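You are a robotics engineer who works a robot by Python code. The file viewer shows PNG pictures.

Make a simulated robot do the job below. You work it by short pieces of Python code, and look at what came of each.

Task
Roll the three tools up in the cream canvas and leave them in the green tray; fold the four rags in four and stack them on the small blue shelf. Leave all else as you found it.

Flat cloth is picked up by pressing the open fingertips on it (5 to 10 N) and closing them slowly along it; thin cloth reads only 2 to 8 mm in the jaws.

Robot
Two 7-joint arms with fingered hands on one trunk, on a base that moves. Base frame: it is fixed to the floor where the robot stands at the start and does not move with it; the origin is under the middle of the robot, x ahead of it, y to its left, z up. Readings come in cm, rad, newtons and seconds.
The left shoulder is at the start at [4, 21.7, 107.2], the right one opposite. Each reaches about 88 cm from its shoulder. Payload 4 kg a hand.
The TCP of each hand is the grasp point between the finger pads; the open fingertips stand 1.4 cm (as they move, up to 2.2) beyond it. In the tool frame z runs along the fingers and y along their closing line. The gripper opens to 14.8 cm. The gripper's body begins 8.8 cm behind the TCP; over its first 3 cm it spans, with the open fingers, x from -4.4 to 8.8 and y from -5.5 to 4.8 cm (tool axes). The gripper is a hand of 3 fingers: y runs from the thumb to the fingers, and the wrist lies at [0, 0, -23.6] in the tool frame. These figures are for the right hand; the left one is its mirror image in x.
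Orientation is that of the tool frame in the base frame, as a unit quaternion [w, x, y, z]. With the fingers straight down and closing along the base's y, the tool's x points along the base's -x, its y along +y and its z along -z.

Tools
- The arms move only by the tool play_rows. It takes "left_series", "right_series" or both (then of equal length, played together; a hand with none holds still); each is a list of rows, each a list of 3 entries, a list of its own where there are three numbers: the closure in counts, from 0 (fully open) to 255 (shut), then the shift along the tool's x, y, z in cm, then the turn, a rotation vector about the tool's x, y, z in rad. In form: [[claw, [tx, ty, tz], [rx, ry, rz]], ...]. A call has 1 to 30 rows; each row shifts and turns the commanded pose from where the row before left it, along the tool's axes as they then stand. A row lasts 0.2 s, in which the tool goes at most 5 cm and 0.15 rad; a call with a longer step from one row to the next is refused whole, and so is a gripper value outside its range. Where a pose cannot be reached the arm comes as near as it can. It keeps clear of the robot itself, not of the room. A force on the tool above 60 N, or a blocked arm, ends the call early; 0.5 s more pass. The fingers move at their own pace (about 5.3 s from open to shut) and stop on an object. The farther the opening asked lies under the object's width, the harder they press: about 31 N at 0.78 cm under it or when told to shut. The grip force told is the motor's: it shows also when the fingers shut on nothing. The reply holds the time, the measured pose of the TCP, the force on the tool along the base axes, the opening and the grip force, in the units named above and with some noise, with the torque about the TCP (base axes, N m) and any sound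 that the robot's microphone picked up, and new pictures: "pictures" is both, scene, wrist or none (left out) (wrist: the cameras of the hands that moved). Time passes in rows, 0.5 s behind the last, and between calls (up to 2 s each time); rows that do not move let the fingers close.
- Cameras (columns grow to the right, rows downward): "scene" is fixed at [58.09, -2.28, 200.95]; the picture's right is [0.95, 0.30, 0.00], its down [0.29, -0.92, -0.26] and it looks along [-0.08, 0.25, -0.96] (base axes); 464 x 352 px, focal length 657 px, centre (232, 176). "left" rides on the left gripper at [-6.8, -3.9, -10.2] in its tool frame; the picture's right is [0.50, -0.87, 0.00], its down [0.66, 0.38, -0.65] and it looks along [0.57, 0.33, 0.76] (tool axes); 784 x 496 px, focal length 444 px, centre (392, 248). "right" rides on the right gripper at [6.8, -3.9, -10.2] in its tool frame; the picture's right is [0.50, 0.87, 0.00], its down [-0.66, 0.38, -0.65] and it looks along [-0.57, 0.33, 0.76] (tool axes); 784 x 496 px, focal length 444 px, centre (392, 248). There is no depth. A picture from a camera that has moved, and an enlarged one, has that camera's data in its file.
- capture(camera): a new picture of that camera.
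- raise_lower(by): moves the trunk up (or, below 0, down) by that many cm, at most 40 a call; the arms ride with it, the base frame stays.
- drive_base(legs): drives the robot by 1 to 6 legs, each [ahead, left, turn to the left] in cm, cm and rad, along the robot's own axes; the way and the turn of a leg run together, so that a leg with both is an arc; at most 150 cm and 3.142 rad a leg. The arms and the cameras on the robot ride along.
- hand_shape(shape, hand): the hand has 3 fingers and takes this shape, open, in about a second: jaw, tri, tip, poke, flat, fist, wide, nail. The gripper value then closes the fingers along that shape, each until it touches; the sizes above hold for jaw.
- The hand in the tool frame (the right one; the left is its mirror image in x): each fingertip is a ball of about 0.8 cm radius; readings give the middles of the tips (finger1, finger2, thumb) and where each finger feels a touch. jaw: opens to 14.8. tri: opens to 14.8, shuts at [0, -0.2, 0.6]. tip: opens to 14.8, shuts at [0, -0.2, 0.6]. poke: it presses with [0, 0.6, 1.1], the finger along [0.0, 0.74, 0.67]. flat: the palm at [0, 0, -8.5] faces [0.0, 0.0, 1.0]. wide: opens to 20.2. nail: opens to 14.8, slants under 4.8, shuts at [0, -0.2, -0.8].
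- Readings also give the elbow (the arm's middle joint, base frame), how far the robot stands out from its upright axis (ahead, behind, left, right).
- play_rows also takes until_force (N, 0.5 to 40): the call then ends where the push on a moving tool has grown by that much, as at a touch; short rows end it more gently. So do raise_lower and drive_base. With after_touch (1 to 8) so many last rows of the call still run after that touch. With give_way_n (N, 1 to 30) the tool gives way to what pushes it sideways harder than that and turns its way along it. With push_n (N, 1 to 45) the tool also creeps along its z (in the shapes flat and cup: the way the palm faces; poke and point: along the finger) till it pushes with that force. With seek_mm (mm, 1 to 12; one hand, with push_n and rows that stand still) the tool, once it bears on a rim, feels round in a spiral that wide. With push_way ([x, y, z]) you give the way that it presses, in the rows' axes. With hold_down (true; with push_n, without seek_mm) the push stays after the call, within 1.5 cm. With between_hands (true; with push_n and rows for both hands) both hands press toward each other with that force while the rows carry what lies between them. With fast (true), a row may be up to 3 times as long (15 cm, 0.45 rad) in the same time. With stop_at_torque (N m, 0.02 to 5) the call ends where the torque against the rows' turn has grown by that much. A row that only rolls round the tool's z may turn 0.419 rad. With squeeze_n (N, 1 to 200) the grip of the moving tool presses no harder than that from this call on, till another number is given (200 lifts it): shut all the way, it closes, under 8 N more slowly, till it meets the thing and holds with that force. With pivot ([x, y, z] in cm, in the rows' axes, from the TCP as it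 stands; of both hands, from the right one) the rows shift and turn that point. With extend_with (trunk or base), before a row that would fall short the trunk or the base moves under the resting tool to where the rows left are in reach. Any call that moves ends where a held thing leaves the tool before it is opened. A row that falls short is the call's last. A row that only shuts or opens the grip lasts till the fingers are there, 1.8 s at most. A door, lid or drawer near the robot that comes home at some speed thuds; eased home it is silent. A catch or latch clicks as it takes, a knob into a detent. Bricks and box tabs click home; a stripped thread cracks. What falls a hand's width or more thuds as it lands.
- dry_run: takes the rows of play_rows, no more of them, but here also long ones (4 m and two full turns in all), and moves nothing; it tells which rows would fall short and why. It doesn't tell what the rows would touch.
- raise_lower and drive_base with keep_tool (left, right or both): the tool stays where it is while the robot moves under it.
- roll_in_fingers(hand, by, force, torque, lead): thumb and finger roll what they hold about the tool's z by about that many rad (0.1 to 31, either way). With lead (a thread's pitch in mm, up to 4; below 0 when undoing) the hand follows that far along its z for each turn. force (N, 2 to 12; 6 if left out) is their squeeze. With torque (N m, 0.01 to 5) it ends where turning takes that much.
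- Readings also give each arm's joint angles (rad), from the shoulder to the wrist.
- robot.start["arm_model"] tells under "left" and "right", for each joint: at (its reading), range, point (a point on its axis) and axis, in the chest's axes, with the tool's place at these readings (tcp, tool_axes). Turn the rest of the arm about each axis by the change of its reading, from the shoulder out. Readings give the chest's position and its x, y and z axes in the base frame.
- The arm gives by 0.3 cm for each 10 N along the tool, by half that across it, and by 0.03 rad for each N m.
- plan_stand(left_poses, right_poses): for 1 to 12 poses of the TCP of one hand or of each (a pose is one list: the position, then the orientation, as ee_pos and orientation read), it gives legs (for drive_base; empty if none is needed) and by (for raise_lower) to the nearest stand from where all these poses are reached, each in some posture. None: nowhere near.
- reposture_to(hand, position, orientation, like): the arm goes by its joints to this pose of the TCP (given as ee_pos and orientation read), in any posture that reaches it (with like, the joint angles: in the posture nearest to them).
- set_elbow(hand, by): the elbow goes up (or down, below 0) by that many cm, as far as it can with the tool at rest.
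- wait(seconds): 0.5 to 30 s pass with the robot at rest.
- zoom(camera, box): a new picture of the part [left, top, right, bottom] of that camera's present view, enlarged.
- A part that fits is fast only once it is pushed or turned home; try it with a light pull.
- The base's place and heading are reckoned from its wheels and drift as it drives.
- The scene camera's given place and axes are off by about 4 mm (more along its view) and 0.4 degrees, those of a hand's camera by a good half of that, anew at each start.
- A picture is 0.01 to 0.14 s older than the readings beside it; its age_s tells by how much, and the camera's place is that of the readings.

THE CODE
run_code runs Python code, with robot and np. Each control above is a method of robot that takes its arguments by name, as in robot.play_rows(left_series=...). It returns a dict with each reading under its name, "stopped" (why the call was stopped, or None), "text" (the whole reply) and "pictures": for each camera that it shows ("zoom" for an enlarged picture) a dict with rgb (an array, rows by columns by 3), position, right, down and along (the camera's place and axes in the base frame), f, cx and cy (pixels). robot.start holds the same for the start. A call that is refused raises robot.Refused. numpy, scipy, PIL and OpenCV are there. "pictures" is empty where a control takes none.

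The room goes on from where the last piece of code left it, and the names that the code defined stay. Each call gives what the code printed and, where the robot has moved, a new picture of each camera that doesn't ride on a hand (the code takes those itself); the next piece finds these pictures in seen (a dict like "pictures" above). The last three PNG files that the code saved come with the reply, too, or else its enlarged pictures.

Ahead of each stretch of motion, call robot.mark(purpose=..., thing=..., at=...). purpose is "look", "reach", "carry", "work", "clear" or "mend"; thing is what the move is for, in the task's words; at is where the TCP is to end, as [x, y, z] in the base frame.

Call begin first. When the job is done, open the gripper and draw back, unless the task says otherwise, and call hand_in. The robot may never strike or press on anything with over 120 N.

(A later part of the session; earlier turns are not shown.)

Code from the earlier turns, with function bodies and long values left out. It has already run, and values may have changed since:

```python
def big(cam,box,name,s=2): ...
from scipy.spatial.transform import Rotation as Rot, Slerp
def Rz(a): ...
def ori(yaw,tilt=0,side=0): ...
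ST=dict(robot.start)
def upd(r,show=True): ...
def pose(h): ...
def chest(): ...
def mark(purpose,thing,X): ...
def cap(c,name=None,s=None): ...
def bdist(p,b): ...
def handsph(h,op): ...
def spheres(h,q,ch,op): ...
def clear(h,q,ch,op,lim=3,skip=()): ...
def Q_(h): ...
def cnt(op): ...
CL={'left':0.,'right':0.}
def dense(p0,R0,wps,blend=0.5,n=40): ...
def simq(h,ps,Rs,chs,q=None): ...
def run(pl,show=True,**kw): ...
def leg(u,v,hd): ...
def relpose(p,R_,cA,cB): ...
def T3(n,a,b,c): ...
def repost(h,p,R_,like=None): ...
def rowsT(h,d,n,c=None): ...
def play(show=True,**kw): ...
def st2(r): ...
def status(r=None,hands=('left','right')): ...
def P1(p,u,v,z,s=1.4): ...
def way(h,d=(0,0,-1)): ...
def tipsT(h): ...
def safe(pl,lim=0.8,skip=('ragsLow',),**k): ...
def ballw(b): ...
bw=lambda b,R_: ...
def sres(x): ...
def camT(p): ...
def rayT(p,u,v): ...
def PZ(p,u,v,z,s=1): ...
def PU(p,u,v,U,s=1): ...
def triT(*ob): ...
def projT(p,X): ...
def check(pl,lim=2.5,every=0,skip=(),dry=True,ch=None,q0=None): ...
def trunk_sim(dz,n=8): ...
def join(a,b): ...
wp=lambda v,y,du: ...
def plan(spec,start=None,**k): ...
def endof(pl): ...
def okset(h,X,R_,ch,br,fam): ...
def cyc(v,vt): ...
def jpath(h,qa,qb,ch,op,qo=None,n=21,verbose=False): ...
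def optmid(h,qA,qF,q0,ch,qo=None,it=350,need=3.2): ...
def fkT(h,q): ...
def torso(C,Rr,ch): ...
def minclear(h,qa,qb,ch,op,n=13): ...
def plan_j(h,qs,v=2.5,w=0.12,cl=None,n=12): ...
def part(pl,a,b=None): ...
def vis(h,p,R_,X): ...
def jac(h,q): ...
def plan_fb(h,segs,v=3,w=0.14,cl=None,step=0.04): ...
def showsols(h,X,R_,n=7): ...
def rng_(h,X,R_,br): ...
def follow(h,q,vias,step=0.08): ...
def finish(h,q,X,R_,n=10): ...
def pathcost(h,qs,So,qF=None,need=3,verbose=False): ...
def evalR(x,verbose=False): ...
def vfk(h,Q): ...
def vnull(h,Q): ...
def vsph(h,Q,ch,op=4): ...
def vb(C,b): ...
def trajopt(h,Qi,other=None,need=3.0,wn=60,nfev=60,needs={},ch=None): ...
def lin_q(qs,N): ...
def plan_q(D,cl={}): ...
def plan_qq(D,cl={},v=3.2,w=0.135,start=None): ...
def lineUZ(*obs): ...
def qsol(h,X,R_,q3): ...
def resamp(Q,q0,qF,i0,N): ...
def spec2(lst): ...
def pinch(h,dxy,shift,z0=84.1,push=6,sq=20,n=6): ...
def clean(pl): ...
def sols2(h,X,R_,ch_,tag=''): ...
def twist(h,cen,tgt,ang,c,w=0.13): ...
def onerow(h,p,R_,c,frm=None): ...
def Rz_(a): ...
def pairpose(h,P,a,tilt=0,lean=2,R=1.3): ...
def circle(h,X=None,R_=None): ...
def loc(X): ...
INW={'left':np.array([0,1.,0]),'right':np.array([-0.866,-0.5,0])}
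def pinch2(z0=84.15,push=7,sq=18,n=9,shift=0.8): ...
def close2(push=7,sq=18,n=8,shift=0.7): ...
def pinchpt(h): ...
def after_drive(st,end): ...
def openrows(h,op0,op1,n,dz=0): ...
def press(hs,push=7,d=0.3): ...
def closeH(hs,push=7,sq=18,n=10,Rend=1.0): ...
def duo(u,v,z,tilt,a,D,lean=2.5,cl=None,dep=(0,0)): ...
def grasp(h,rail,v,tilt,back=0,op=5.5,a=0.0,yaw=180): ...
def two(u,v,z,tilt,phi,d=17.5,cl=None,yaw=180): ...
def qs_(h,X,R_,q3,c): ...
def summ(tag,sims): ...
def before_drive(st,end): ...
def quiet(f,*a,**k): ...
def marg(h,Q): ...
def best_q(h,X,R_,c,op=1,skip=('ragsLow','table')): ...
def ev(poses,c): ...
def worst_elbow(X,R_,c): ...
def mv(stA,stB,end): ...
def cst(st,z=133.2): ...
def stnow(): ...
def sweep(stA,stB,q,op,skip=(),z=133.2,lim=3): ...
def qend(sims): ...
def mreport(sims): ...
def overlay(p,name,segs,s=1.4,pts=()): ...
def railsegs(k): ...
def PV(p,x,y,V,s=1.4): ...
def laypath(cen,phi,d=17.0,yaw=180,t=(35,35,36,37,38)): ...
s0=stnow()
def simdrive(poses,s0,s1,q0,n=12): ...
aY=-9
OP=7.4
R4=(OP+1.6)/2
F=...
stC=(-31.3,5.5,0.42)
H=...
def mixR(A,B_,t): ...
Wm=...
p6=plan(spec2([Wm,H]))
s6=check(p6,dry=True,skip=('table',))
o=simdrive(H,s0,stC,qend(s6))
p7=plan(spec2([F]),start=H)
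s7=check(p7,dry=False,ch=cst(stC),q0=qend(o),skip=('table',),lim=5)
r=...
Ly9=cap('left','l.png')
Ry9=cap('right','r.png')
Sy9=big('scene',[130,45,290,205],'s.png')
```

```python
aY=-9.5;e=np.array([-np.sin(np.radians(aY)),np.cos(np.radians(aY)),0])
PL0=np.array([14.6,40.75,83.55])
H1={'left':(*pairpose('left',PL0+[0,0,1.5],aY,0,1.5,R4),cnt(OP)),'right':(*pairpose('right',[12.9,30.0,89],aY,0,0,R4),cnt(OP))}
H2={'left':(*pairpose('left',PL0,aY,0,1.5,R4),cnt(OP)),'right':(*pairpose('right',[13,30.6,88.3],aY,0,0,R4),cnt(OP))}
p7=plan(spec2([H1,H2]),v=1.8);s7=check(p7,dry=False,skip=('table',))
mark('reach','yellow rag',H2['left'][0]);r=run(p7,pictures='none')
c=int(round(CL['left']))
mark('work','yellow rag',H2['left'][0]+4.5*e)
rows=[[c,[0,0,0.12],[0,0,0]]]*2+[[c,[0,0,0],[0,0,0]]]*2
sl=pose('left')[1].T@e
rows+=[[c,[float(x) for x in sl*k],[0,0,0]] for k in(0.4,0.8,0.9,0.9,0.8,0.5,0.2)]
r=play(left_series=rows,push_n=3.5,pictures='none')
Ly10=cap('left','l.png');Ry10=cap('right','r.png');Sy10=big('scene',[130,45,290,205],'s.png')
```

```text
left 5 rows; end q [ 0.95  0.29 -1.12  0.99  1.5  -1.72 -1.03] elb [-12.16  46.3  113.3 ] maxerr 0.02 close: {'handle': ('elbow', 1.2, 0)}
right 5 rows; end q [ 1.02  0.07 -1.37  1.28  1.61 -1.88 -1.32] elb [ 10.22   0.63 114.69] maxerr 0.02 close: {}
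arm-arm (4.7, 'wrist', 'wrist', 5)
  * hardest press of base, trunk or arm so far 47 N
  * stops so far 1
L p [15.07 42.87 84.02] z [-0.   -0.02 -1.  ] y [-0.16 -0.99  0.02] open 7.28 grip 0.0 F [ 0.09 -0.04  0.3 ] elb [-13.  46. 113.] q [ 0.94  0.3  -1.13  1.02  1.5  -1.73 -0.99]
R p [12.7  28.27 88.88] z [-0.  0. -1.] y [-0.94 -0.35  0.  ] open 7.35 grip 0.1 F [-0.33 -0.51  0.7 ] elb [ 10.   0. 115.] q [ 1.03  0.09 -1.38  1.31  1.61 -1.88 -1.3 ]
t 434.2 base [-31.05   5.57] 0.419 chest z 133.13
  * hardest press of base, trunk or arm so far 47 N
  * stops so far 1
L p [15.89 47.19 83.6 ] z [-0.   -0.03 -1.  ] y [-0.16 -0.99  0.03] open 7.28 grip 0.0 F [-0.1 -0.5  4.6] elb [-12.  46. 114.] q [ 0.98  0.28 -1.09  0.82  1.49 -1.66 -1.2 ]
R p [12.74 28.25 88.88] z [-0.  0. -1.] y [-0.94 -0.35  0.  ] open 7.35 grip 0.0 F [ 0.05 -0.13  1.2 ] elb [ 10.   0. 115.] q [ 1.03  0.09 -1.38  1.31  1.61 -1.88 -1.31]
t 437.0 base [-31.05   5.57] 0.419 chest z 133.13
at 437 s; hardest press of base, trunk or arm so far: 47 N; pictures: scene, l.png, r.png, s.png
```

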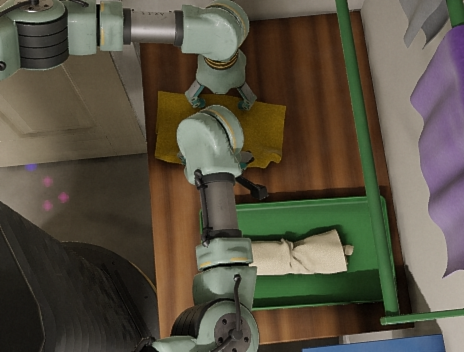

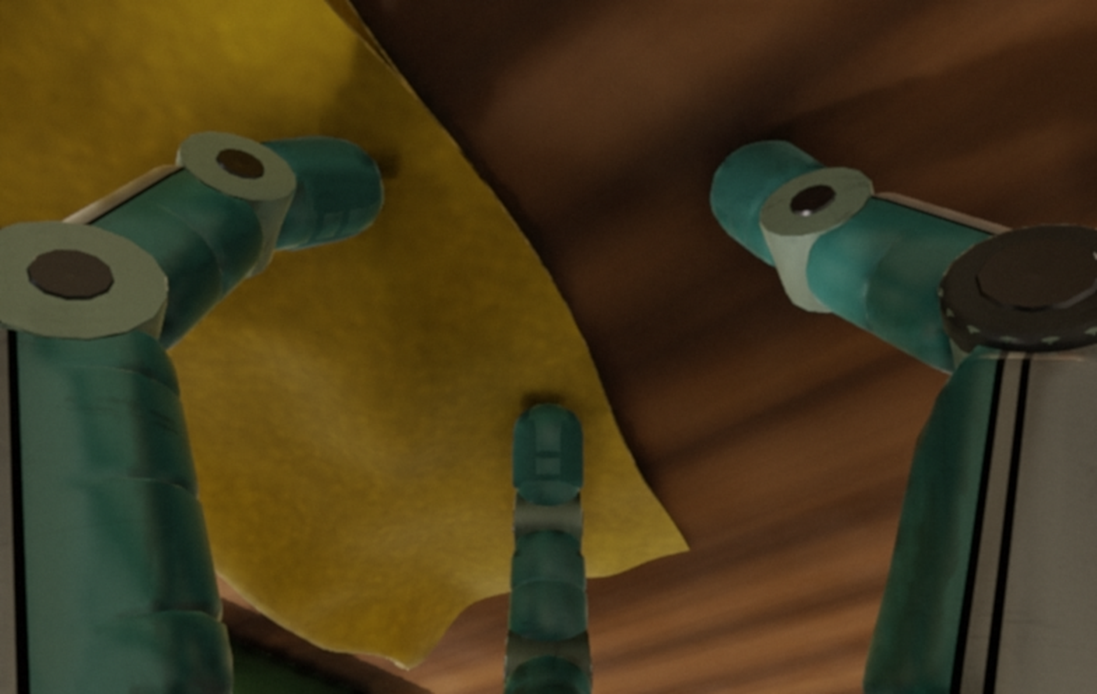

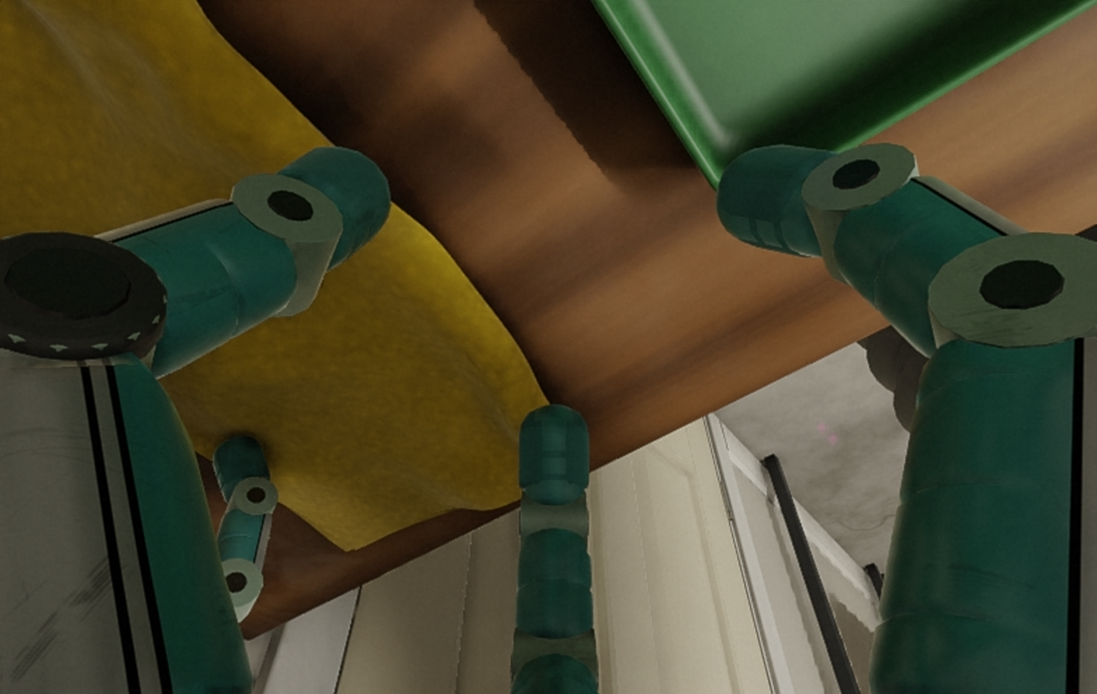

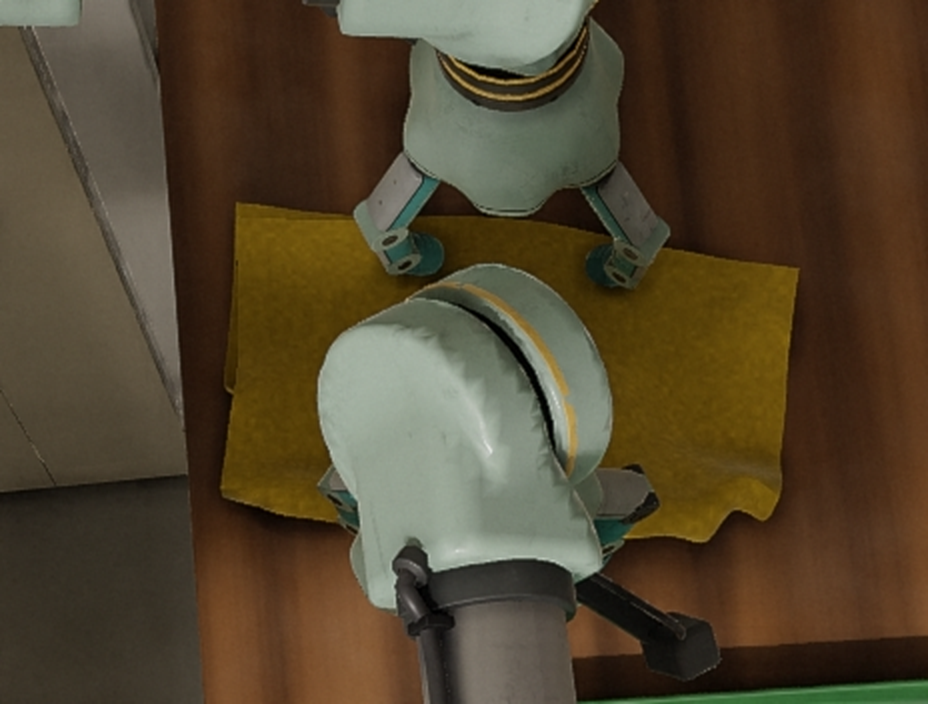

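```python
print('fold',[PZ(Ry10,x,y,82.7,1.4).round(2) for x,y in((195,0),(300,115),(420,225),(500,320))])
cs={n:PZ(Sy10,x,y,82.5,2) for n,(x,y) in dict(hemL=(237,203),hemR=(798,268),foldR=(780,490),foldL=(221,494)).items()};print({n:v.round(2) for n,v in cs.items()})
print('mid hem',(cs['hemL']+cs['hemR'])/2,'mid fold',(cs['foldL']+cs['foldR'])/2,'left pair',pinchpt('left'))
PR=np.array([13.75,34.75,83.7])
G1=(*pairpose('right',PR+[0,-0.6,2.2],aY,0,0,R4),cnt(OP));G2=(*pairpose('right',PR,aY,0,0,R4),cnt(OP))
p8=plan({'right':[G1,G2]},v=1.6);s8=check(p8,dry=False,skip=('table',))
```

```text
fold [array([21.47, 31.8 , 82.7 ]), array([18.26, 32.17, 82.7 ]), array([14.01, 32.16, 82.7 ]), array([ 9.82, 32.76, 82.7 ])]
{'hemL': array([ 3.27, 49.23, 82.5 ]), 'hemR': array([27.47, 43.67, 82.5 ]), 'foldR': array([25.45, 33.65, 82.5 ]), 'foldL': array([ 1.62, 35.91, 82.5 ])}
mid hem [15.37 46.45 82.5 ] mid fold [13.54 34.78 82.5 ] left pair [15.51 45.   83.04]
right 6 rows; end q [ 0.99 -0.11 -1.35  0.89  1.46 -1.69 -1.58] elb [  6.43   6.15 113.98] maxerr 0.02 close: {}
arm-arm (3.9, 'wrist', 'wrist', 6)
at 437 s; hardest press of base, trunk or arm so far: 47 N; pictures: none, as the robot has not moved
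```

```python
PR=np.array([13.6,34.55,83.7])
G1=(*pairpose('right',PR+[0,-0.6,2.2],aY,0,0,R4),cnt(OP));G2=(*pairpose('right',PR,aY,0,0,R4),cnt(OP))
p8=plan({'right':[G1,G2]},v=1.6)
mark('reach','yellow rag',G2[0]);r=run(p8,pictures='none')
def press2(dl=0.1,dr=0.6,push=7):
    S_={h+'_series':[[int(round(CL[h])),[0,0,d/2],[0,0,0]]]*2+[[int(round(CL[h])),[0,0,0],[0,0,0]]]*3 for h,d in(('left',dl),('right',dr))}
    r=play(push_n=push,show=False,pictures='none',**S_);status(r);return r
r=press2()
print(tipsT('left'),tipsT('right'))
Ly11=cap('left','l.png');Ry11=cap('right','r.png')
```

```text
* hardest press of base, trunk or arm so far 47 N
  * stops so far 1
L p [15.89 47.26 83.64] z [-0.   -0.03 -1.  ] y [-0.16 -0.99  0.03] open 7.28 grip 0.0 F [-0.21 -0.24  4.7 ] elb [-12.  46. 114.] q [ 0.98  0.28 -1.09  0.82  1.49 -1.66 -1.2 ]
R p [13.19 32.35 84.32] z [-0.  0. -1.] y [-0.94 -0.35  0.  ] open 7.35 grip 0.1 F [-0.17 -0.15  1.3 ] elb [  7.   5. 114.] q [ 0.99 -0.08 -1.36  0.95  1.47 -1.71 -1.54]
t 438.8 base [-31.05   5.57] 0.419 chest z 133.13
  * left_mean force [0.09, -0.42, 7.48]
  * right_mean force [0.3, -0.31, 2.99]
  * hardest press of base, trunk or arm so far 47 N
  * stops so far 1
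L p [15.91 47.27 83.61] z [-0.   -0.03 -1.  ] y [-0.16 -0.99  0.03] open 7.44 grip 0.2 F [0.45 0.03 6.6 ] elb [-11.  46. 114.] q [ 0.98  0.27 -1.09  0.81  1.49 -1.66 -1.21]
R p [13.23 32.4  83.58] z [-0.    0.01 -1.  ] y [-0.94 -0.35  0.  ] open 7.35 grip 0.0 F [-0.02 -1.08  5.8 ] elb [  6.   6. 114.] q [ 0.98 -0.09 -1.36  0.92  1.46 -1.68 -1.57]
t 440.2 base [-31.05   5.57] 0.419 chest z 133.14
[[11.8  45.71 83.05]
 [19.41 44.46 83.01]
 [16.61 51.7  82.84]] [[12.56 28.14 82.87]
 [ 9.78 35.21 82.92]
 [17.42 34.   82.93]]
at 440 s; hardest press of base, trunk or arm so far: 47 N; pictures: scene, l.png, r.png
```

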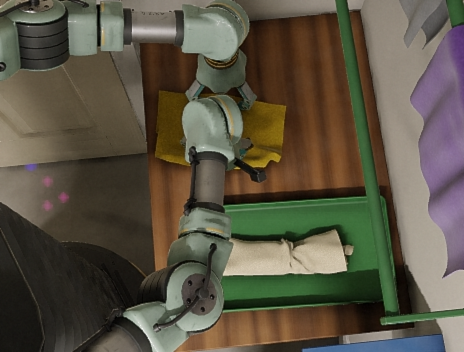

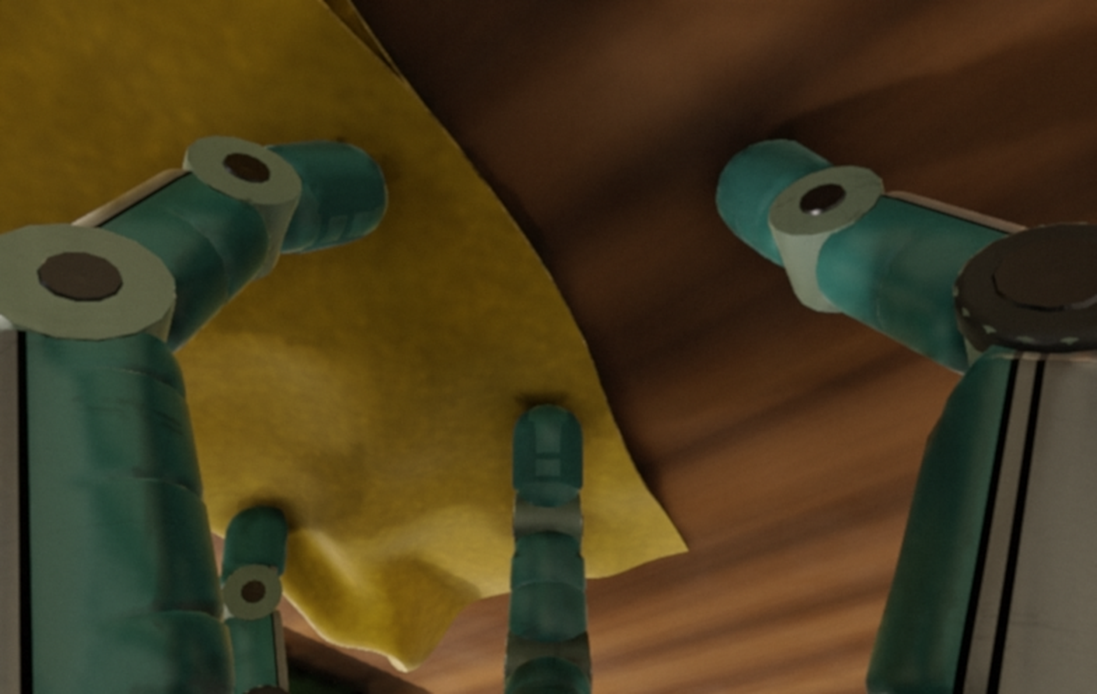

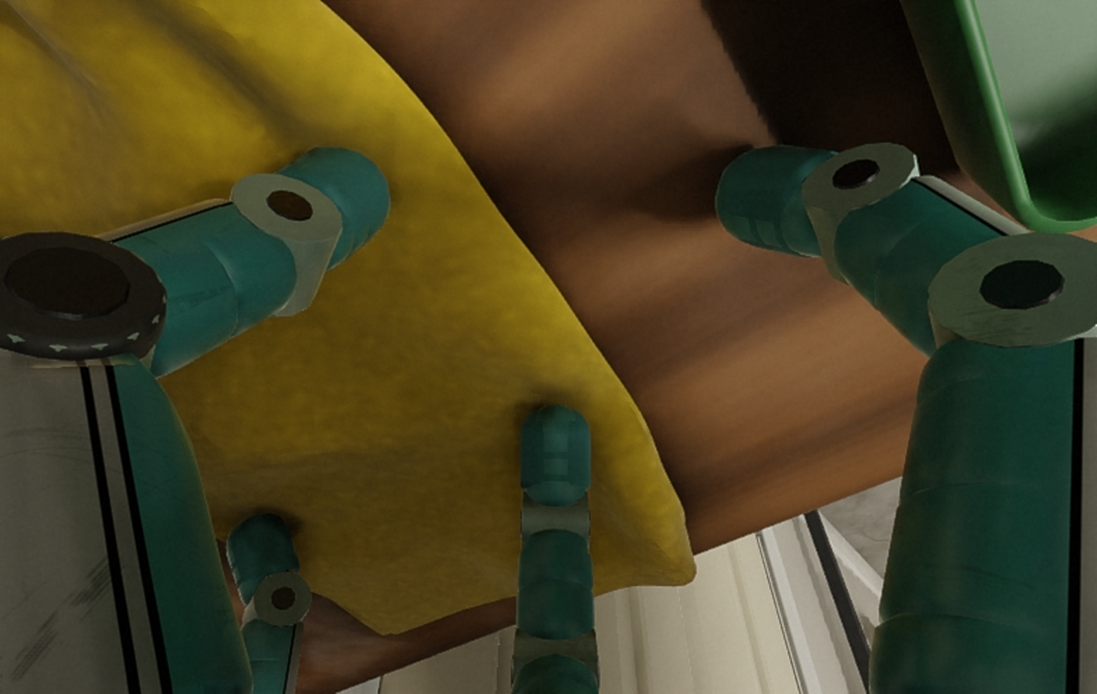

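```python
def closeH2(hs=('left','right'),push=7.5,sq=18,n=10,Rend=1.0,lead=2):
    S_={}
    for h in hs:
        op=ST[h+'_opening'];sh=0.5*((op+1.6)/2-Rend)
        S_[h+'_series']=[[int(round(CL[h])),[0,0,0],[0,0,0]]]*lead+[[int(round(k)),[float(x) for x in INW[h]*sh/n],[0,0,0]] for k in np.linspace(cnt(op),255,n+1)[1:]]+[[255,[0,0,0],[0,0,0]]]
    r=play(push_n=push,squeeze_n=sq,show=False,pictures='none',**S_);status(r,hs);print([ST[h+'_fingertips'] for h in hs]);return r
mark('work','yellow rag',pinchpt('left'))
r=closeH2()
print(pinchpt('left'),pinchpt('right'))
Ly12=cap('left','l.png');Ry12=cap('right','r.png');Sy12=big('scene',[130,45,290,205],'s.png')
```

```text
* hardest press of base, trunk or arm so far 47 N
  * stops so far 1
L p [15.61 45.61 83.68] z [-0.   -0.02 -1.  ] y [-0.16 -0.99  0.02] open 0.09 grip 13.5 F [ 0.67  0.8  10.  ] elb [-12.  46. 114.] q [ 0.96  0.28 -1.1   0.9   1.48 -1.68 -1.13]
R p [13.63 34.1  83.26] z [-0.  0. -1.] y [-0.94 -0.35  0.  ] open 1.8 grip 17.8 F [-0.07 -2.47  8.8 ] elb [  5.   8. 114.] q [ 0.99 -0.18 -1.35  0.75  1.43 -1.63 -1.67]
t 443.5 base [-31.05   5.57] 0.419 chest z 133.14
[[[-1.19, 0.65, 0.63], [1.15, 0.57, 0.66], [-0.04, -0.76, 0.69]], [[0.84, 0.47, 0.25], [-0.61, 0.77, 0.2], [0.03, -1.0, 0.19]]]
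[15.49 45.   83.05] [13.63 34.41 83.07]
at 444 s; hardest press of base, trunk or arm so far: 47 N; pictures: scene, l.png, r.png, s.png
```

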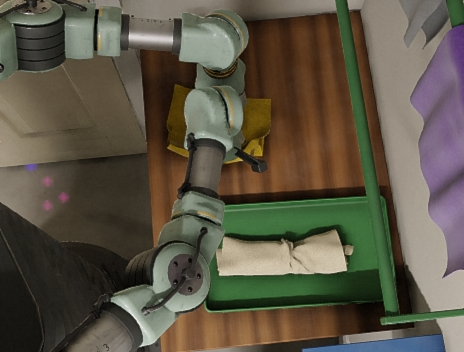

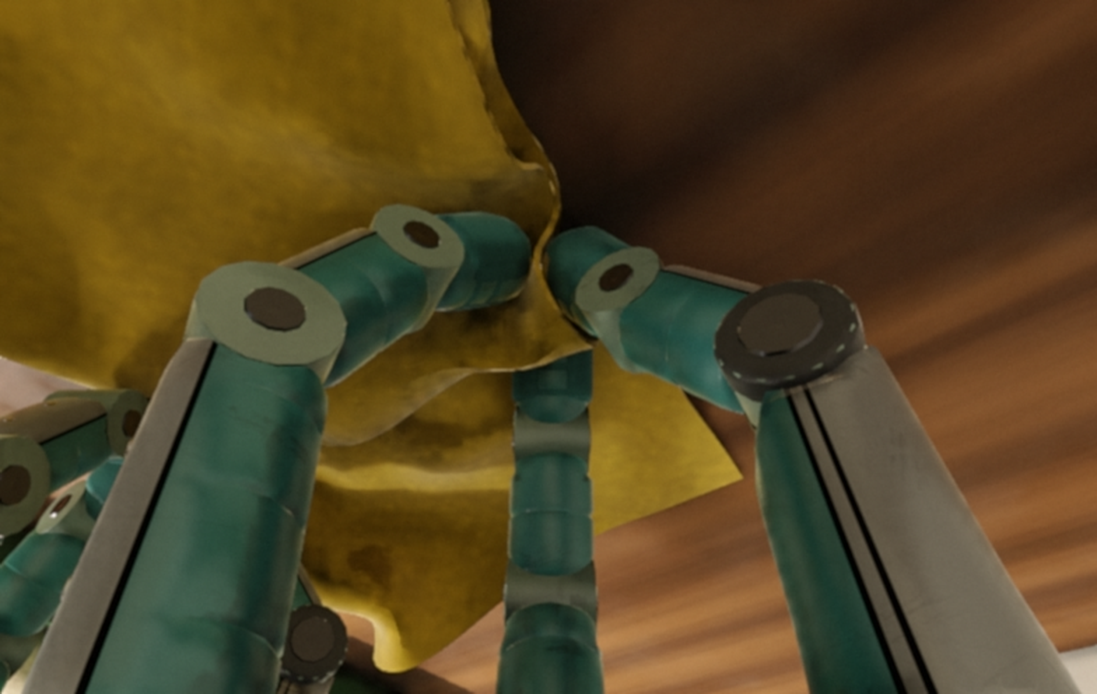

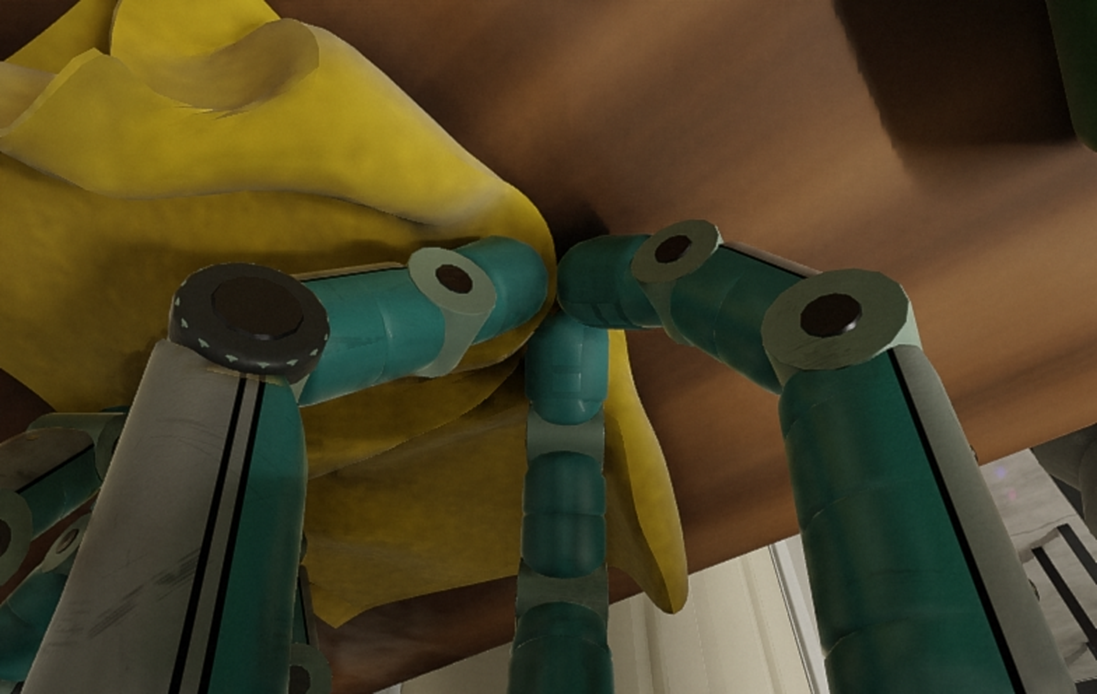

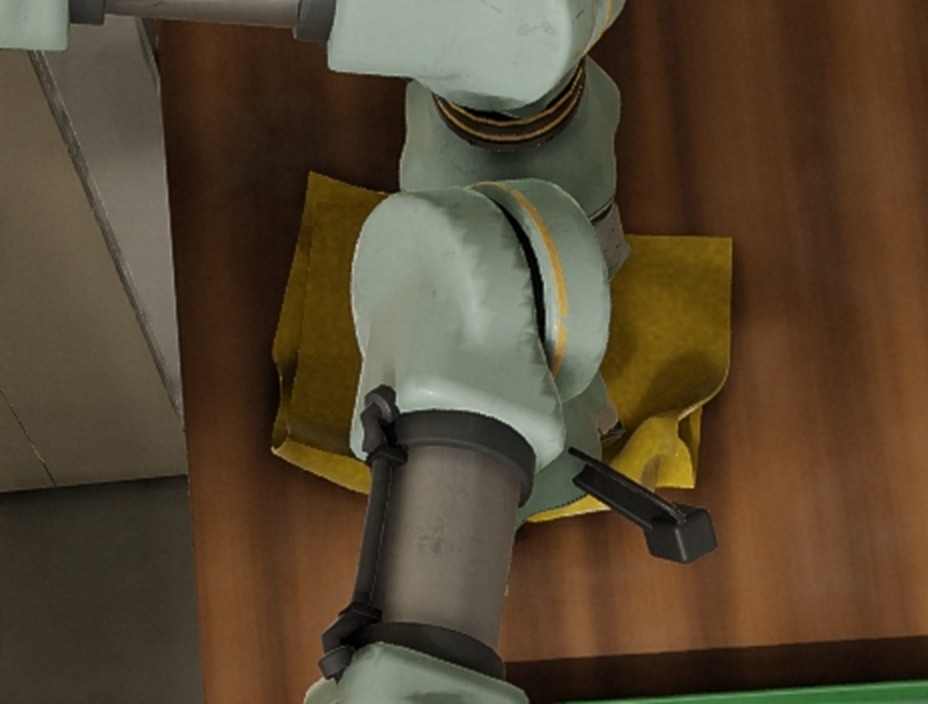

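```python
def duo2(u,v,z,tilt,a,D,leanL=1.5,leanR=0,cl=255):
    e=np.array([-np.sin(np.radians(a)),np.cos(np.radians(a)),0]);c=np.array([u,v,z]);o={}
    for h,s,ln in(('left',1,leanL),('right',-1,leanR)):
        R_=Rz_(a)@ori(-90 if h=='left' else 210,tilt,-ln if h=='left' else ln);t=np.array(ST[h+'_fingertips']);off=(t[0]+t[1])/2 if h=='left' else (t[1]+t[2])/2
        o[h]=(c+s*e*D/2-R_@off,R_,cl)
    return o
cY=(pinchpt('left')+pinchpt('right'))/2;DD=np.linalg.norm(pinchpt('left')-pinchpt('right'));print(cY,DD)
stD=(-31.05,5.57,-0.2)
W=[duo2(cY[0],cY[1]-0.5,89,0,aY,DD,1.5,0.5),duo2(15.5,36.5,97,10,-3,DD,2,2),duo2(19,29,106,30,12,DD,2.5,2.5),duo2(22,23.5,112,45,27,DD,2.5,2.5)]
p9=plan(spec2(W),v=3);s9=check(p9,dry=False,skip=('table',),every=2);mreport(s9)
for i in range(0,len(p9['left']['ps']),2): print(i,worst_elbow(p9['left']['ps'][i],p9['left']['Rs'][i],chest()))
sweep(stnow(),stD,qend(s9),1,lim=5)
C=mv(stnow(),stD,endof(p9));print((C['left'][0]+C['right'][0])/2)
Ws=[duo2(31,-13.5,112,42,0,DD,2.5,2.5),duo2(37.3,-13.5,109.3,38,0,DD,2.5,2.5),duo2(34,-13.5,104.5,38,0,DD,2.5,2.5),duo2(30.5,-13.5,100.9,38,0,DD,2.5,2.5),duo2(27.2,-13.5,99,38,0,DD,2.5,2.5)]
p10=plan(spec2(Ws),start=C);s10=check(p10,dry=False,ch=cst(stD),q0=qend(s9),skip=('table',));mreport(s10)
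```

```text
[14.56 39.71 83.06] 10.74629163982846
   0 [ 0.97  0.27 -1.1   0.85  1.48 -1.66 -1.16] [-11.48  45.8  113.98] 0.0 {}
   2 [ 1.    0.32 -1.09  1.01  1.57 -1.81 -1.01] [-11.97  47.69 115.35] 0.0 {}
   4 [ 1.03  0.42 -1.08  1.29  1.64 -1.89 -0.76] [-13.73  50.59 116.66] 0.0 {}
   6 [ 1.05  0.47 -1.07  1.54  1.63 -1.89 -0.5 ] [-14.84  52.29 117.74] 0.0 {'wallL': ('elbow', 2.4)}
   8 [ 1.07  0.48 -1.09  1.77  1.51 -1.9  -0.18] [-14.69  52.46 118.23] 0.0 {'wallL': ('elbow', 2.2)}
   10 [ 1.11  0.42 -1.14  1.93  1.39 -2.01  0.2 ] [-12.7   51.06 118.96] 0.0 {}
   12 [ 1.19  0.28 -1.26  1.99  1.36 -2.29  0.67] [ -8.58  47.32 120.65] 0.01 {}
left 13 rows; end q [ 1.21  0.23 -1.29  1.99  1.38 -2.38  0.8 ] elb [ -7.48  46.08 121.21] maxerr 0.01 close: {'wallL': ('elbow', 2.1, 7)}
   0 [ 1.   -0.2  -1.34  0.69  1.43 -1.61 -1.71] [  4.51   8.86 114.67] 0.0 {}
   2 [ 1.04 -0.12 -1.32  0.92  1.52 -1.77 -1.54] [  6.95   6.74 115.58] 0.0 {}
   4 [ 1.1  -0.01 -1.34  1.21  1.59 -1.94 -1.35] [  9.93   3.92 117.4 ] 0.0 {}
   6 [ 1.18  0.1  -1.38  1.47  1.63 -2.06 -1.24] [ 12.66   0.8  119.81] 0.0 {}
   8 [ 1.24  0.22 -1.41  1.72  1.59 -2.13 -1.22] [ 14.87  -3.33 121.85] 0.0 {}
   10 [ 1.27  0.36 -1.39  1.94  1.49 -2.15 -1.31] [ 16.26  -8.2  123.19] 0.0 {}
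   12 [ 1.24  0.54 -1.31  2.11  1.3  -2.02 -1.58] [ 16.46 -14.71 123.18] 0.01 {}
right 13 rows; end q [ 1.23  0.59 -1.29  2.14  1.24 -1.96 -1.67] elb [ 16.32 -16.47 123.21] maxerr 0.01 close: {}
arm-arm (0.8, 'wrist', 'wrist', 0)
    left min margin 0.49 joint 6 row 13
    right min margin 0.2 joint 2 row 0
0 {'wallL': ('elbow', 6.9, -1.8), 'handle': ('elbow', 4.2, -1.1)}
2 {'wallL': ('elbow', 4.8, -1.8), 'handle': ('elbow', 3.6, -1.0)}
4 {'wallL': ('elbow', 1.5, -1.7), 'handle': ('elbow', 2.1, -0.8)}
6 {'wallL': ('elbow', -0.3, -1.7), 'handle': ('elbow', 1.4, -0.8)}
8 {'wallL': ('elbow', -0.5, -1.7), 'handle': ('elbow', 1.5, -0.8)}
10 {'wallL': ('elbow', 1.0, -1.6), 'handle': ('elbow', 2.8, -0.9)}
12 {'wallL': ('elbow', 5.4, -1.6), 'handle': ('elbow', 6.4, -1.0)}
sweep {('right', 'railLow'): ('cam', 3.2, 0.12), ('right', 'bracket'): ('cam', 3.3, 0.33)}
[ 22.32 -10.39 112.3 ]
left 10 rows; end q [ 1.03  0.12 -1.32  1.56  1.03 -2.01  0.57] elb [  8.74  20.87 115.26] maxerr 0.0 close: {'bracket': ('body', 2.3, 5)}
right 10 rows; end q [ 1.02  0.58 -1.26  1.73  1.02 -1.4  -2.3 ] elb [ -7.53 -39.36 117.31] maxerr 0.0 close: {}
arm-arm (1.8, 'wrist', 'wrist', 2)
    left min margin 0.48 joint 6 row 0
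    right min margin 0.37 joint 4 row 0
at 444 s; hardest press of base, trunk or arm so far: 47 N; pictures: none, as the robot has not moved
```

```python
W=[duo2(cY[0]+0.5,cY[1]-0.8,89,0,aY,DD,1.5,0.8),duo2(18.5,34.5,96.5,3,-3,DD,2.5,2),duo2(21.5,27,104,18,12,DD,2.5,2.5),duo2(22.5,22,112,44,26,DD,2.5,2.5)]
pa=plan(spec2(W[:1]),v=1.5);pb=plan(spec2(W[1:]),v=3,start=endof(pa));p9=join(pa,pb);s9=check(p9,dry=False,skip=('table',),lim=3.5);mreport(s9)
for i in range(0,len(p9['left']['ps']),2): print(i,worst_elbow(p9['left']['ps'][i],p9['left']['Rs'][i],chest()))
mark('carry','yellow rag',W[0]['left'][0]);r=run(pa,pictures='none');print([ST[h+'_fingertips'] for h in('left','right')])
Ly13=cap('left','l.png');Ry13=cap('right','r.png');Sy13=big('scene',[130,45,290,205],'s.png')
```

```text
left 18 rows; end q [ 1.28  0.22 -1.36  1.96  1.4  -2.29  0.8 ] elb [ -6.42  45.73 123.46] maxerr 0.01 close: {}
right 18 rows; end q [ 1.19  0.61 -1.22  2.15  1.28 -2.   -1.69] elb [ 15.92 -17.58 122.35] maxerr 0.01 close: {'railLow': ('cam', 2.2, 15)}
arm-arm (0.8, 'wrist', 'wrist', 0)
    left min margin 0.55 joint 4 row 18
    right min margin 0.2 joint 2 row 0
0 {'wallL': ('elbow', 6.9, -1.8), 'handle': ('elbow', 4.2, -1.1)}
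2 {'wallL': ('elbow', 6.1, -1.8), 'handle': ('elbow', 4.0, -1.0)}
4 {'wallL': ('elbow', 5.3, -1.8), 'handle': ('elbow', 3.9, -1.0)}
6 {'wallL': ('elbow', 4.8, -1.8), 'handle': ('elbow', 4.0, -1.0)}
8 {'wallL': ('elbow', 4.6, -1.7), 'handle': ('elbow', 4.7, -0.9)}
10 {'wallL': ('elbow', 4.6, -1.7), 'handle': ('elbow', 5.8, -0.9)}
12 {'wallL': ('elbow', 3.8, -1.6), 'handle': ('elbow', 5.5, -0.9)}
14 {'wallL': ('elbow', 4.1, -1.6), 'handle': ('elbow', 6.0, -0.9)}
16 {'wallL': ('elbow', 5.6, -1.6), 'handle': ('elbow', 6.9, -1.0)}
18 {'wallL': ('elbow', 7.9, -1.6), 'handle': ('elbow', 8.6, -1.1)}
  * hardest press of base, trunk or arm so far 47 N
  * stops so far 1
L p [15.99 44.68 89.21] z [-0.01 -0.02 -1.  ] y [-0.16 -0.99  0.03] open 0.22 grip 17.8 F [ 1.08 -0.02  0.4 ] elb [-12.  48. 116.] q [ 1.02  0.33 -1.1   1.07  1.6  -1.86 -0.94]
R p [14.1  33.28 88.96] z [ 0.01  0.01 -1.  ] y [-0.94 -0.35 -0.01] open 1.64 grip 18.1 F [-0.55  0.23  0.1 ] elb [  8.   5. 116.] q [ 1.05 -0.07 -1.32  1.03  1.55 -1.83 -1.46]
t 446.0 base [-31.05   5.57] 0.419 chest z 133.13
[[[-1.01, 0.5, 0.56], [1.02, 0.42, 0.46], [0.05, -0.65, 0.6]], [[0.75, 0.39, 0.35], [-0.49, 0.48, 0.19], [0.04, -1.04, 0.35]]]
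at 446 s; hardest press of base, trunk or arm so far: 47 N; pictures: scene, l.png, r.png, s.png
```

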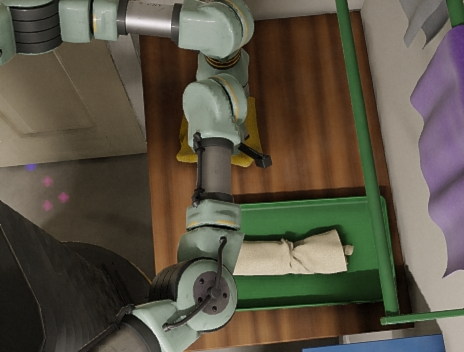

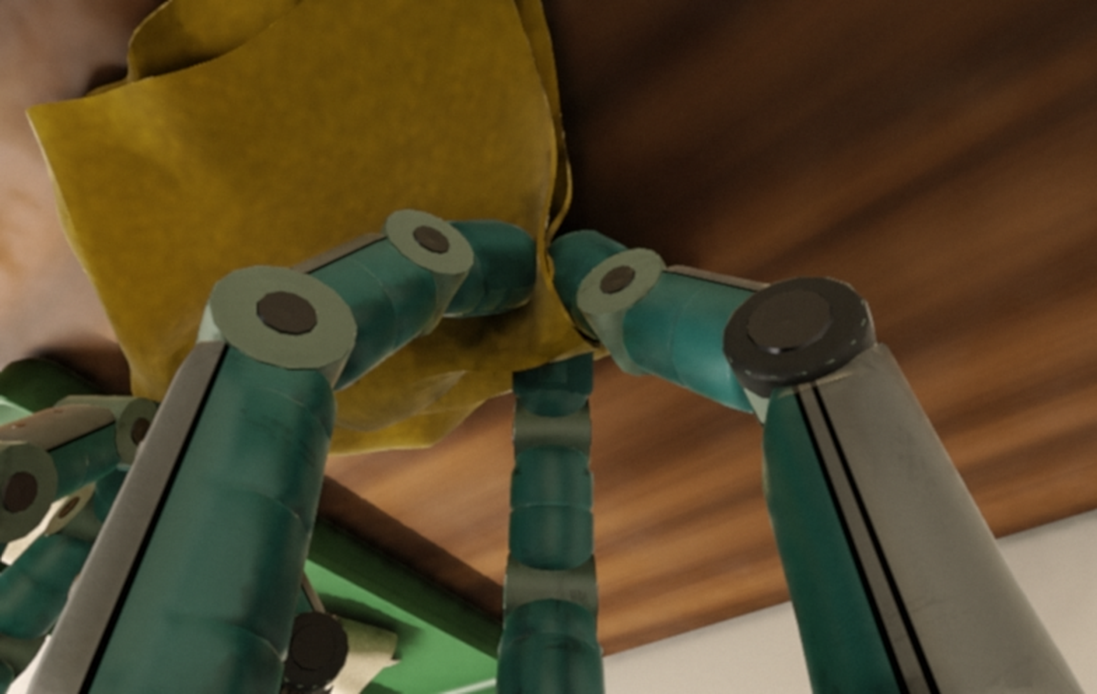

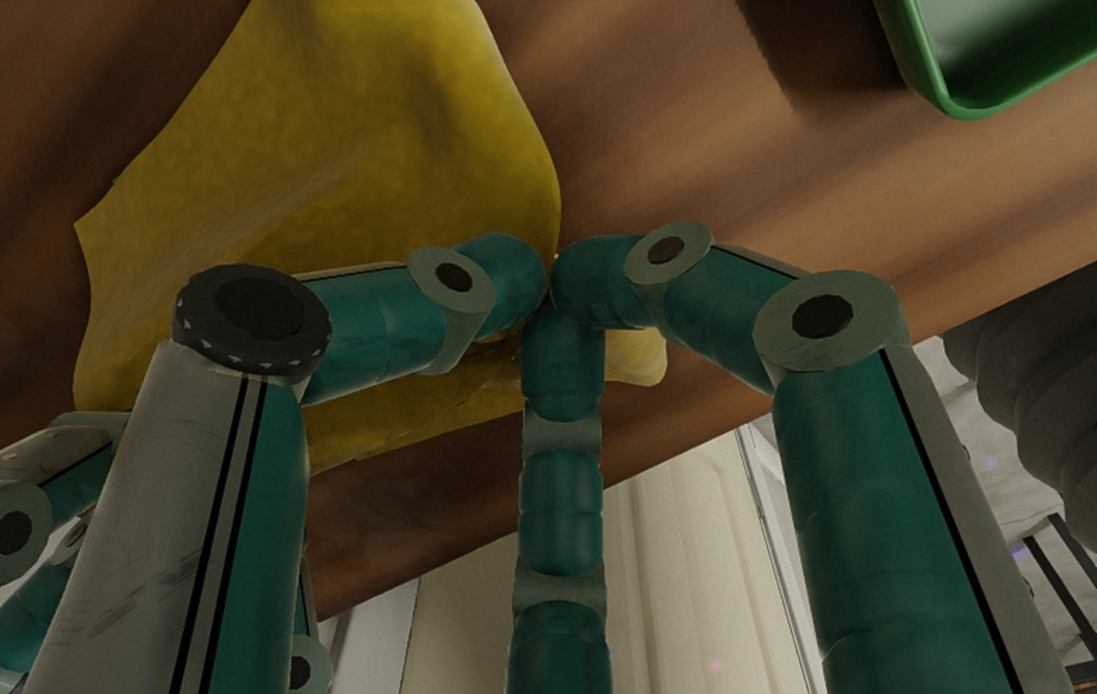

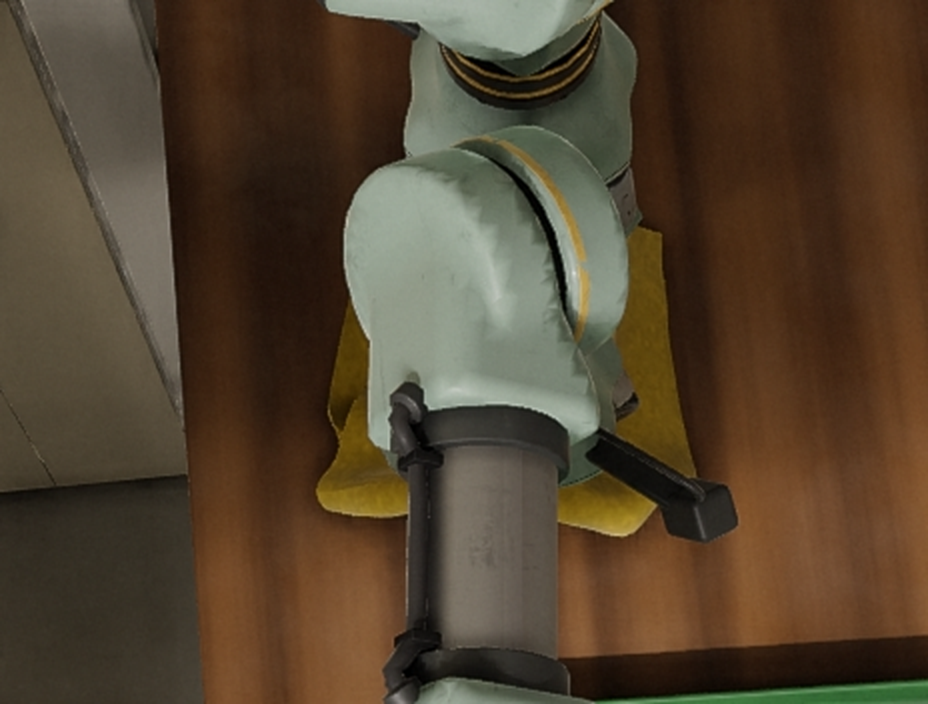

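```python
Z1=big('right',[300,120,500,280],'z1.png',1);Z2=big('left',[0,200,300,420],'z2.png',1)
print(ST['right_touch'],ST['left_touch'])
print('R near corner',triT((Ry13,665,380,1.4),(Sy13,318,495,2)))
print('far hem corner',triT((Ry13,76,222,1.4),(Sy13,660,232,2)))
```

```text
[None, [-1.02, 0.0, 0.84], None] [[-0.64, 0.01, 0.69], [1.03, -0.03, 0.84], None]
R near corner (array([ 5.78, 35.04, 83.21]), [0.17, 0.17])
far hem corner (array([21.93, 46.28, 81.71]), [0.21, 0.21])
at 446 s; hardest press of base, trunk or arm so far: 47 N; pictures: z1.png, z2.png
```

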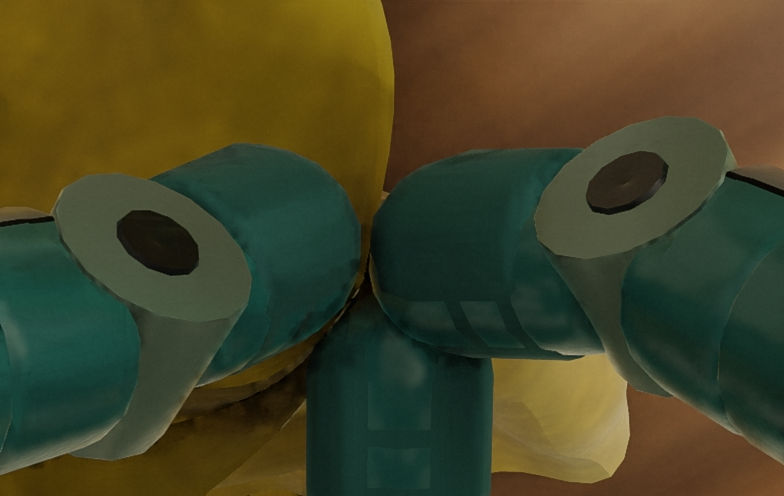

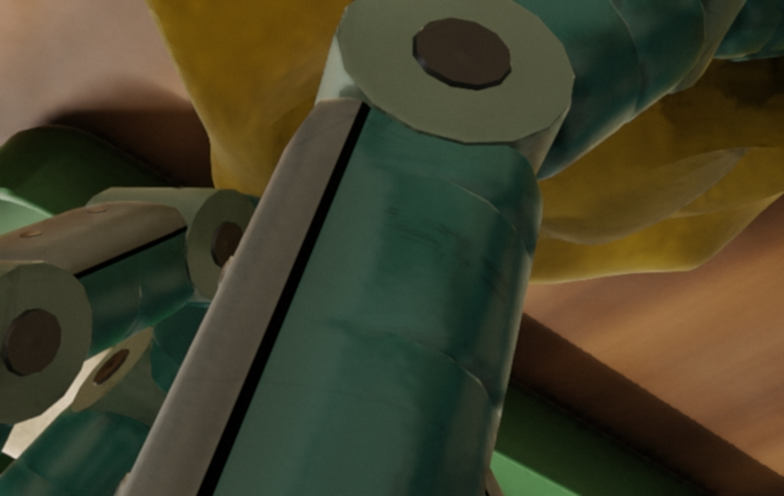

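```python
mark('carry','yellow rag',W[-1]['left'][0])
pb=plan(spec2(W[1:]),v=2.6);r=run(pb,pictures='none');print([ST[h+'_fingertips'] for h in('left','right')])
Ly14=cap('left','l.png');Ry14=cap('right','r.png')
sweep(stnow(),stD,{h:Q_(h) for h in('left','right')},1,lim=5)
```

```text
* hardest press of base, trunk or arm so far 47 N
  * stops so far 1
L p [ 19.48  27.29 112.48] z [ 0.64  0.27 -0.72] y [ 0.43 -0.9   0.04] open 0.19 grip 17.7 F [ 0.4 -0.6  3.3] elb [ -6.  46. 124.] q [ 1.3   0.22 -1.37  1.98  1.43 -2.31  0.84]
R p [ 24.88  16.65 111.98] z [ 0.61  0.33 -0.72] y [-0.36 -0.7  -0.62] open 1.27 grip 18.5 F [ 1.31 -1.53  1.9 ] elb [ 16. -18. 122.] q [ 1.19  0.62 -1.23  2.18  1.29 -2.03 -1.65]
t 450.4 base [-31.05   5.57] 0.419 chest z 133.12
[[[-0.92, 0.53, 0.56], [1.04, 0.52, 0.66], [0.0, -0.6, 0.57]], [[0.7, 0.43, 0.37], [-0.31, 0.4, 0.13], [0.04, -1.03, 0.47]]]
sweep {('right', 'railLow'): ('cam', 3.5, 0.08), ('right', 'bracket'): ('cam', 3.6, 0.29)}
at 451 s; hardest press of base, trunk or arm so far: 47 N; pictures: scene, l.png, r.png
```

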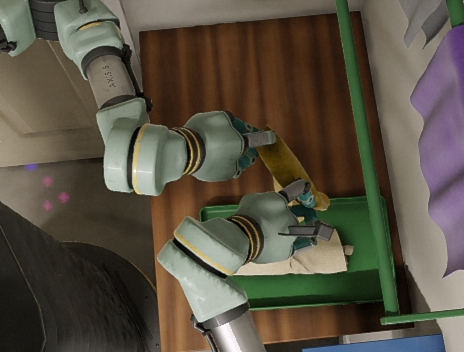

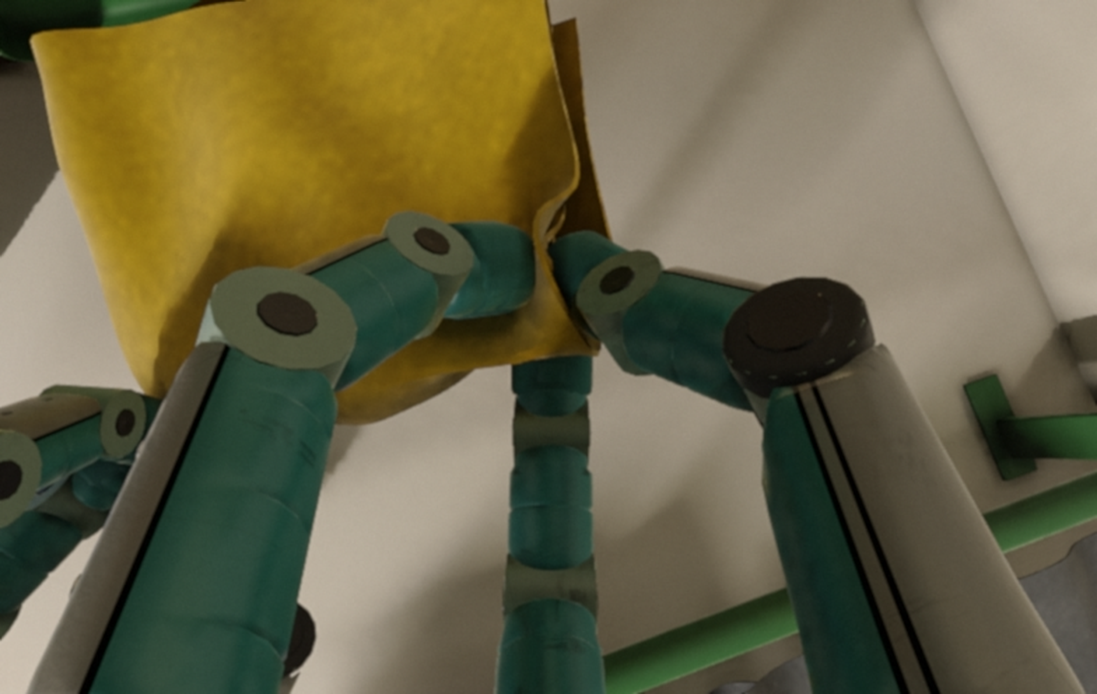

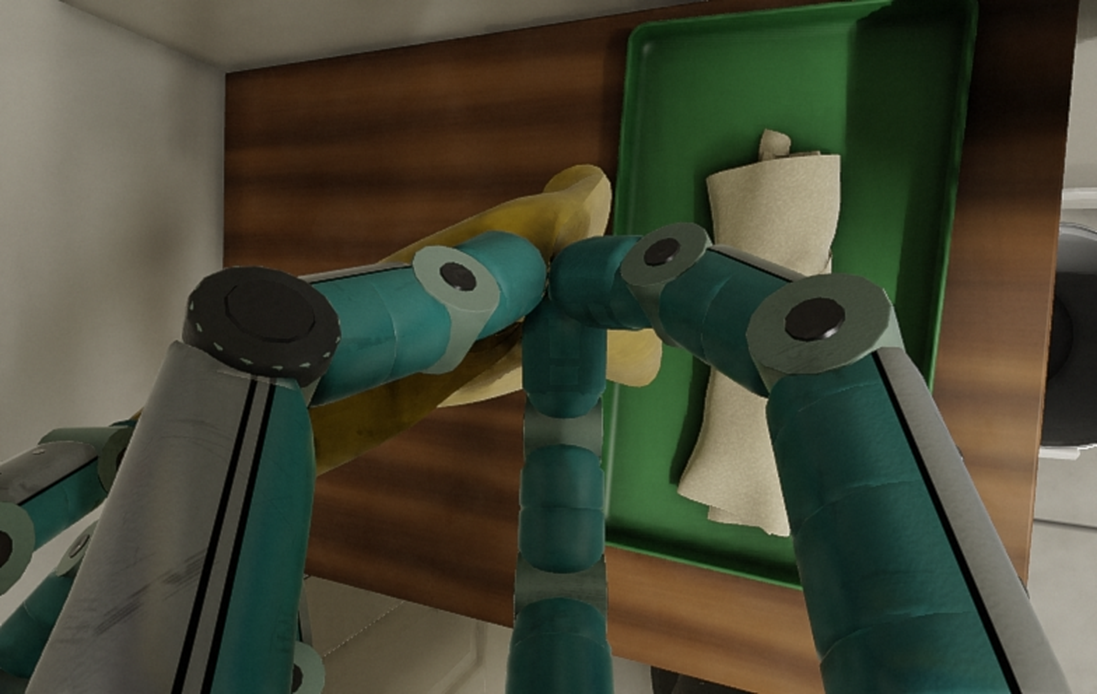

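```python
C=mv(stnow(),stD,{h:(*pose(h),255) for h in('left','right')})
mark('carry','yellow rag',C['left'][0])
r=robot.drive_base(legs=[[0,0,-0.2-stnow()[2]]]);upd(r);print([ST[h+'_fingertips'] for h in('left','right')],pinchpt('left'),pinchpt('right'))
Ly15=cap('left','l.png');Ry15=cap('right','r.png')
```

```text
* hardest press of base, trunk or arm so far 47 N
  * stops so far 1
L p [ 22.69  -6.12 112.48] z [ 0.68 -0.15 -0.72] y [-0.17 -0.99  0.04] open 0.19 grip 18.1 F [ 0.38 -1.14  2.5 ] elb [ 13.  24. 124.] q [ 1.3   0.22 -1.37  1.98  1.43 -2.31  0.84]
R p [ 20.85 -17.89 111.94] z [ 0.69 -0.08 -0.72] y [-0.69 -0.36 -0.63] open 1.27 grip 17.5 F [ 1.33 -1.98  2.8 ] elb [ -7. -41. 122.] q [ 1.18  0.62 -1.22  2.19  1.28 -2.02 -1.66]
t 453.2 base [-31.3    5.53] -0.197 chest z 133.12
[[[-0.92, 0.53, 0.56], [0.99, 0.44, 0.59], [0.0, -0.6, 0.57]], [[0.7, 0.43, 0.37], [-0.31, 0.4, 0.13], [0.04, -1.03, 0.47]]] [ 23.03  -6.68 112.11] [ 21.24 -17.68 111.88]
at 454 s; hardest press of base, trunk or arm so far: 47 N; pictures: scene, l.png, r.png
```

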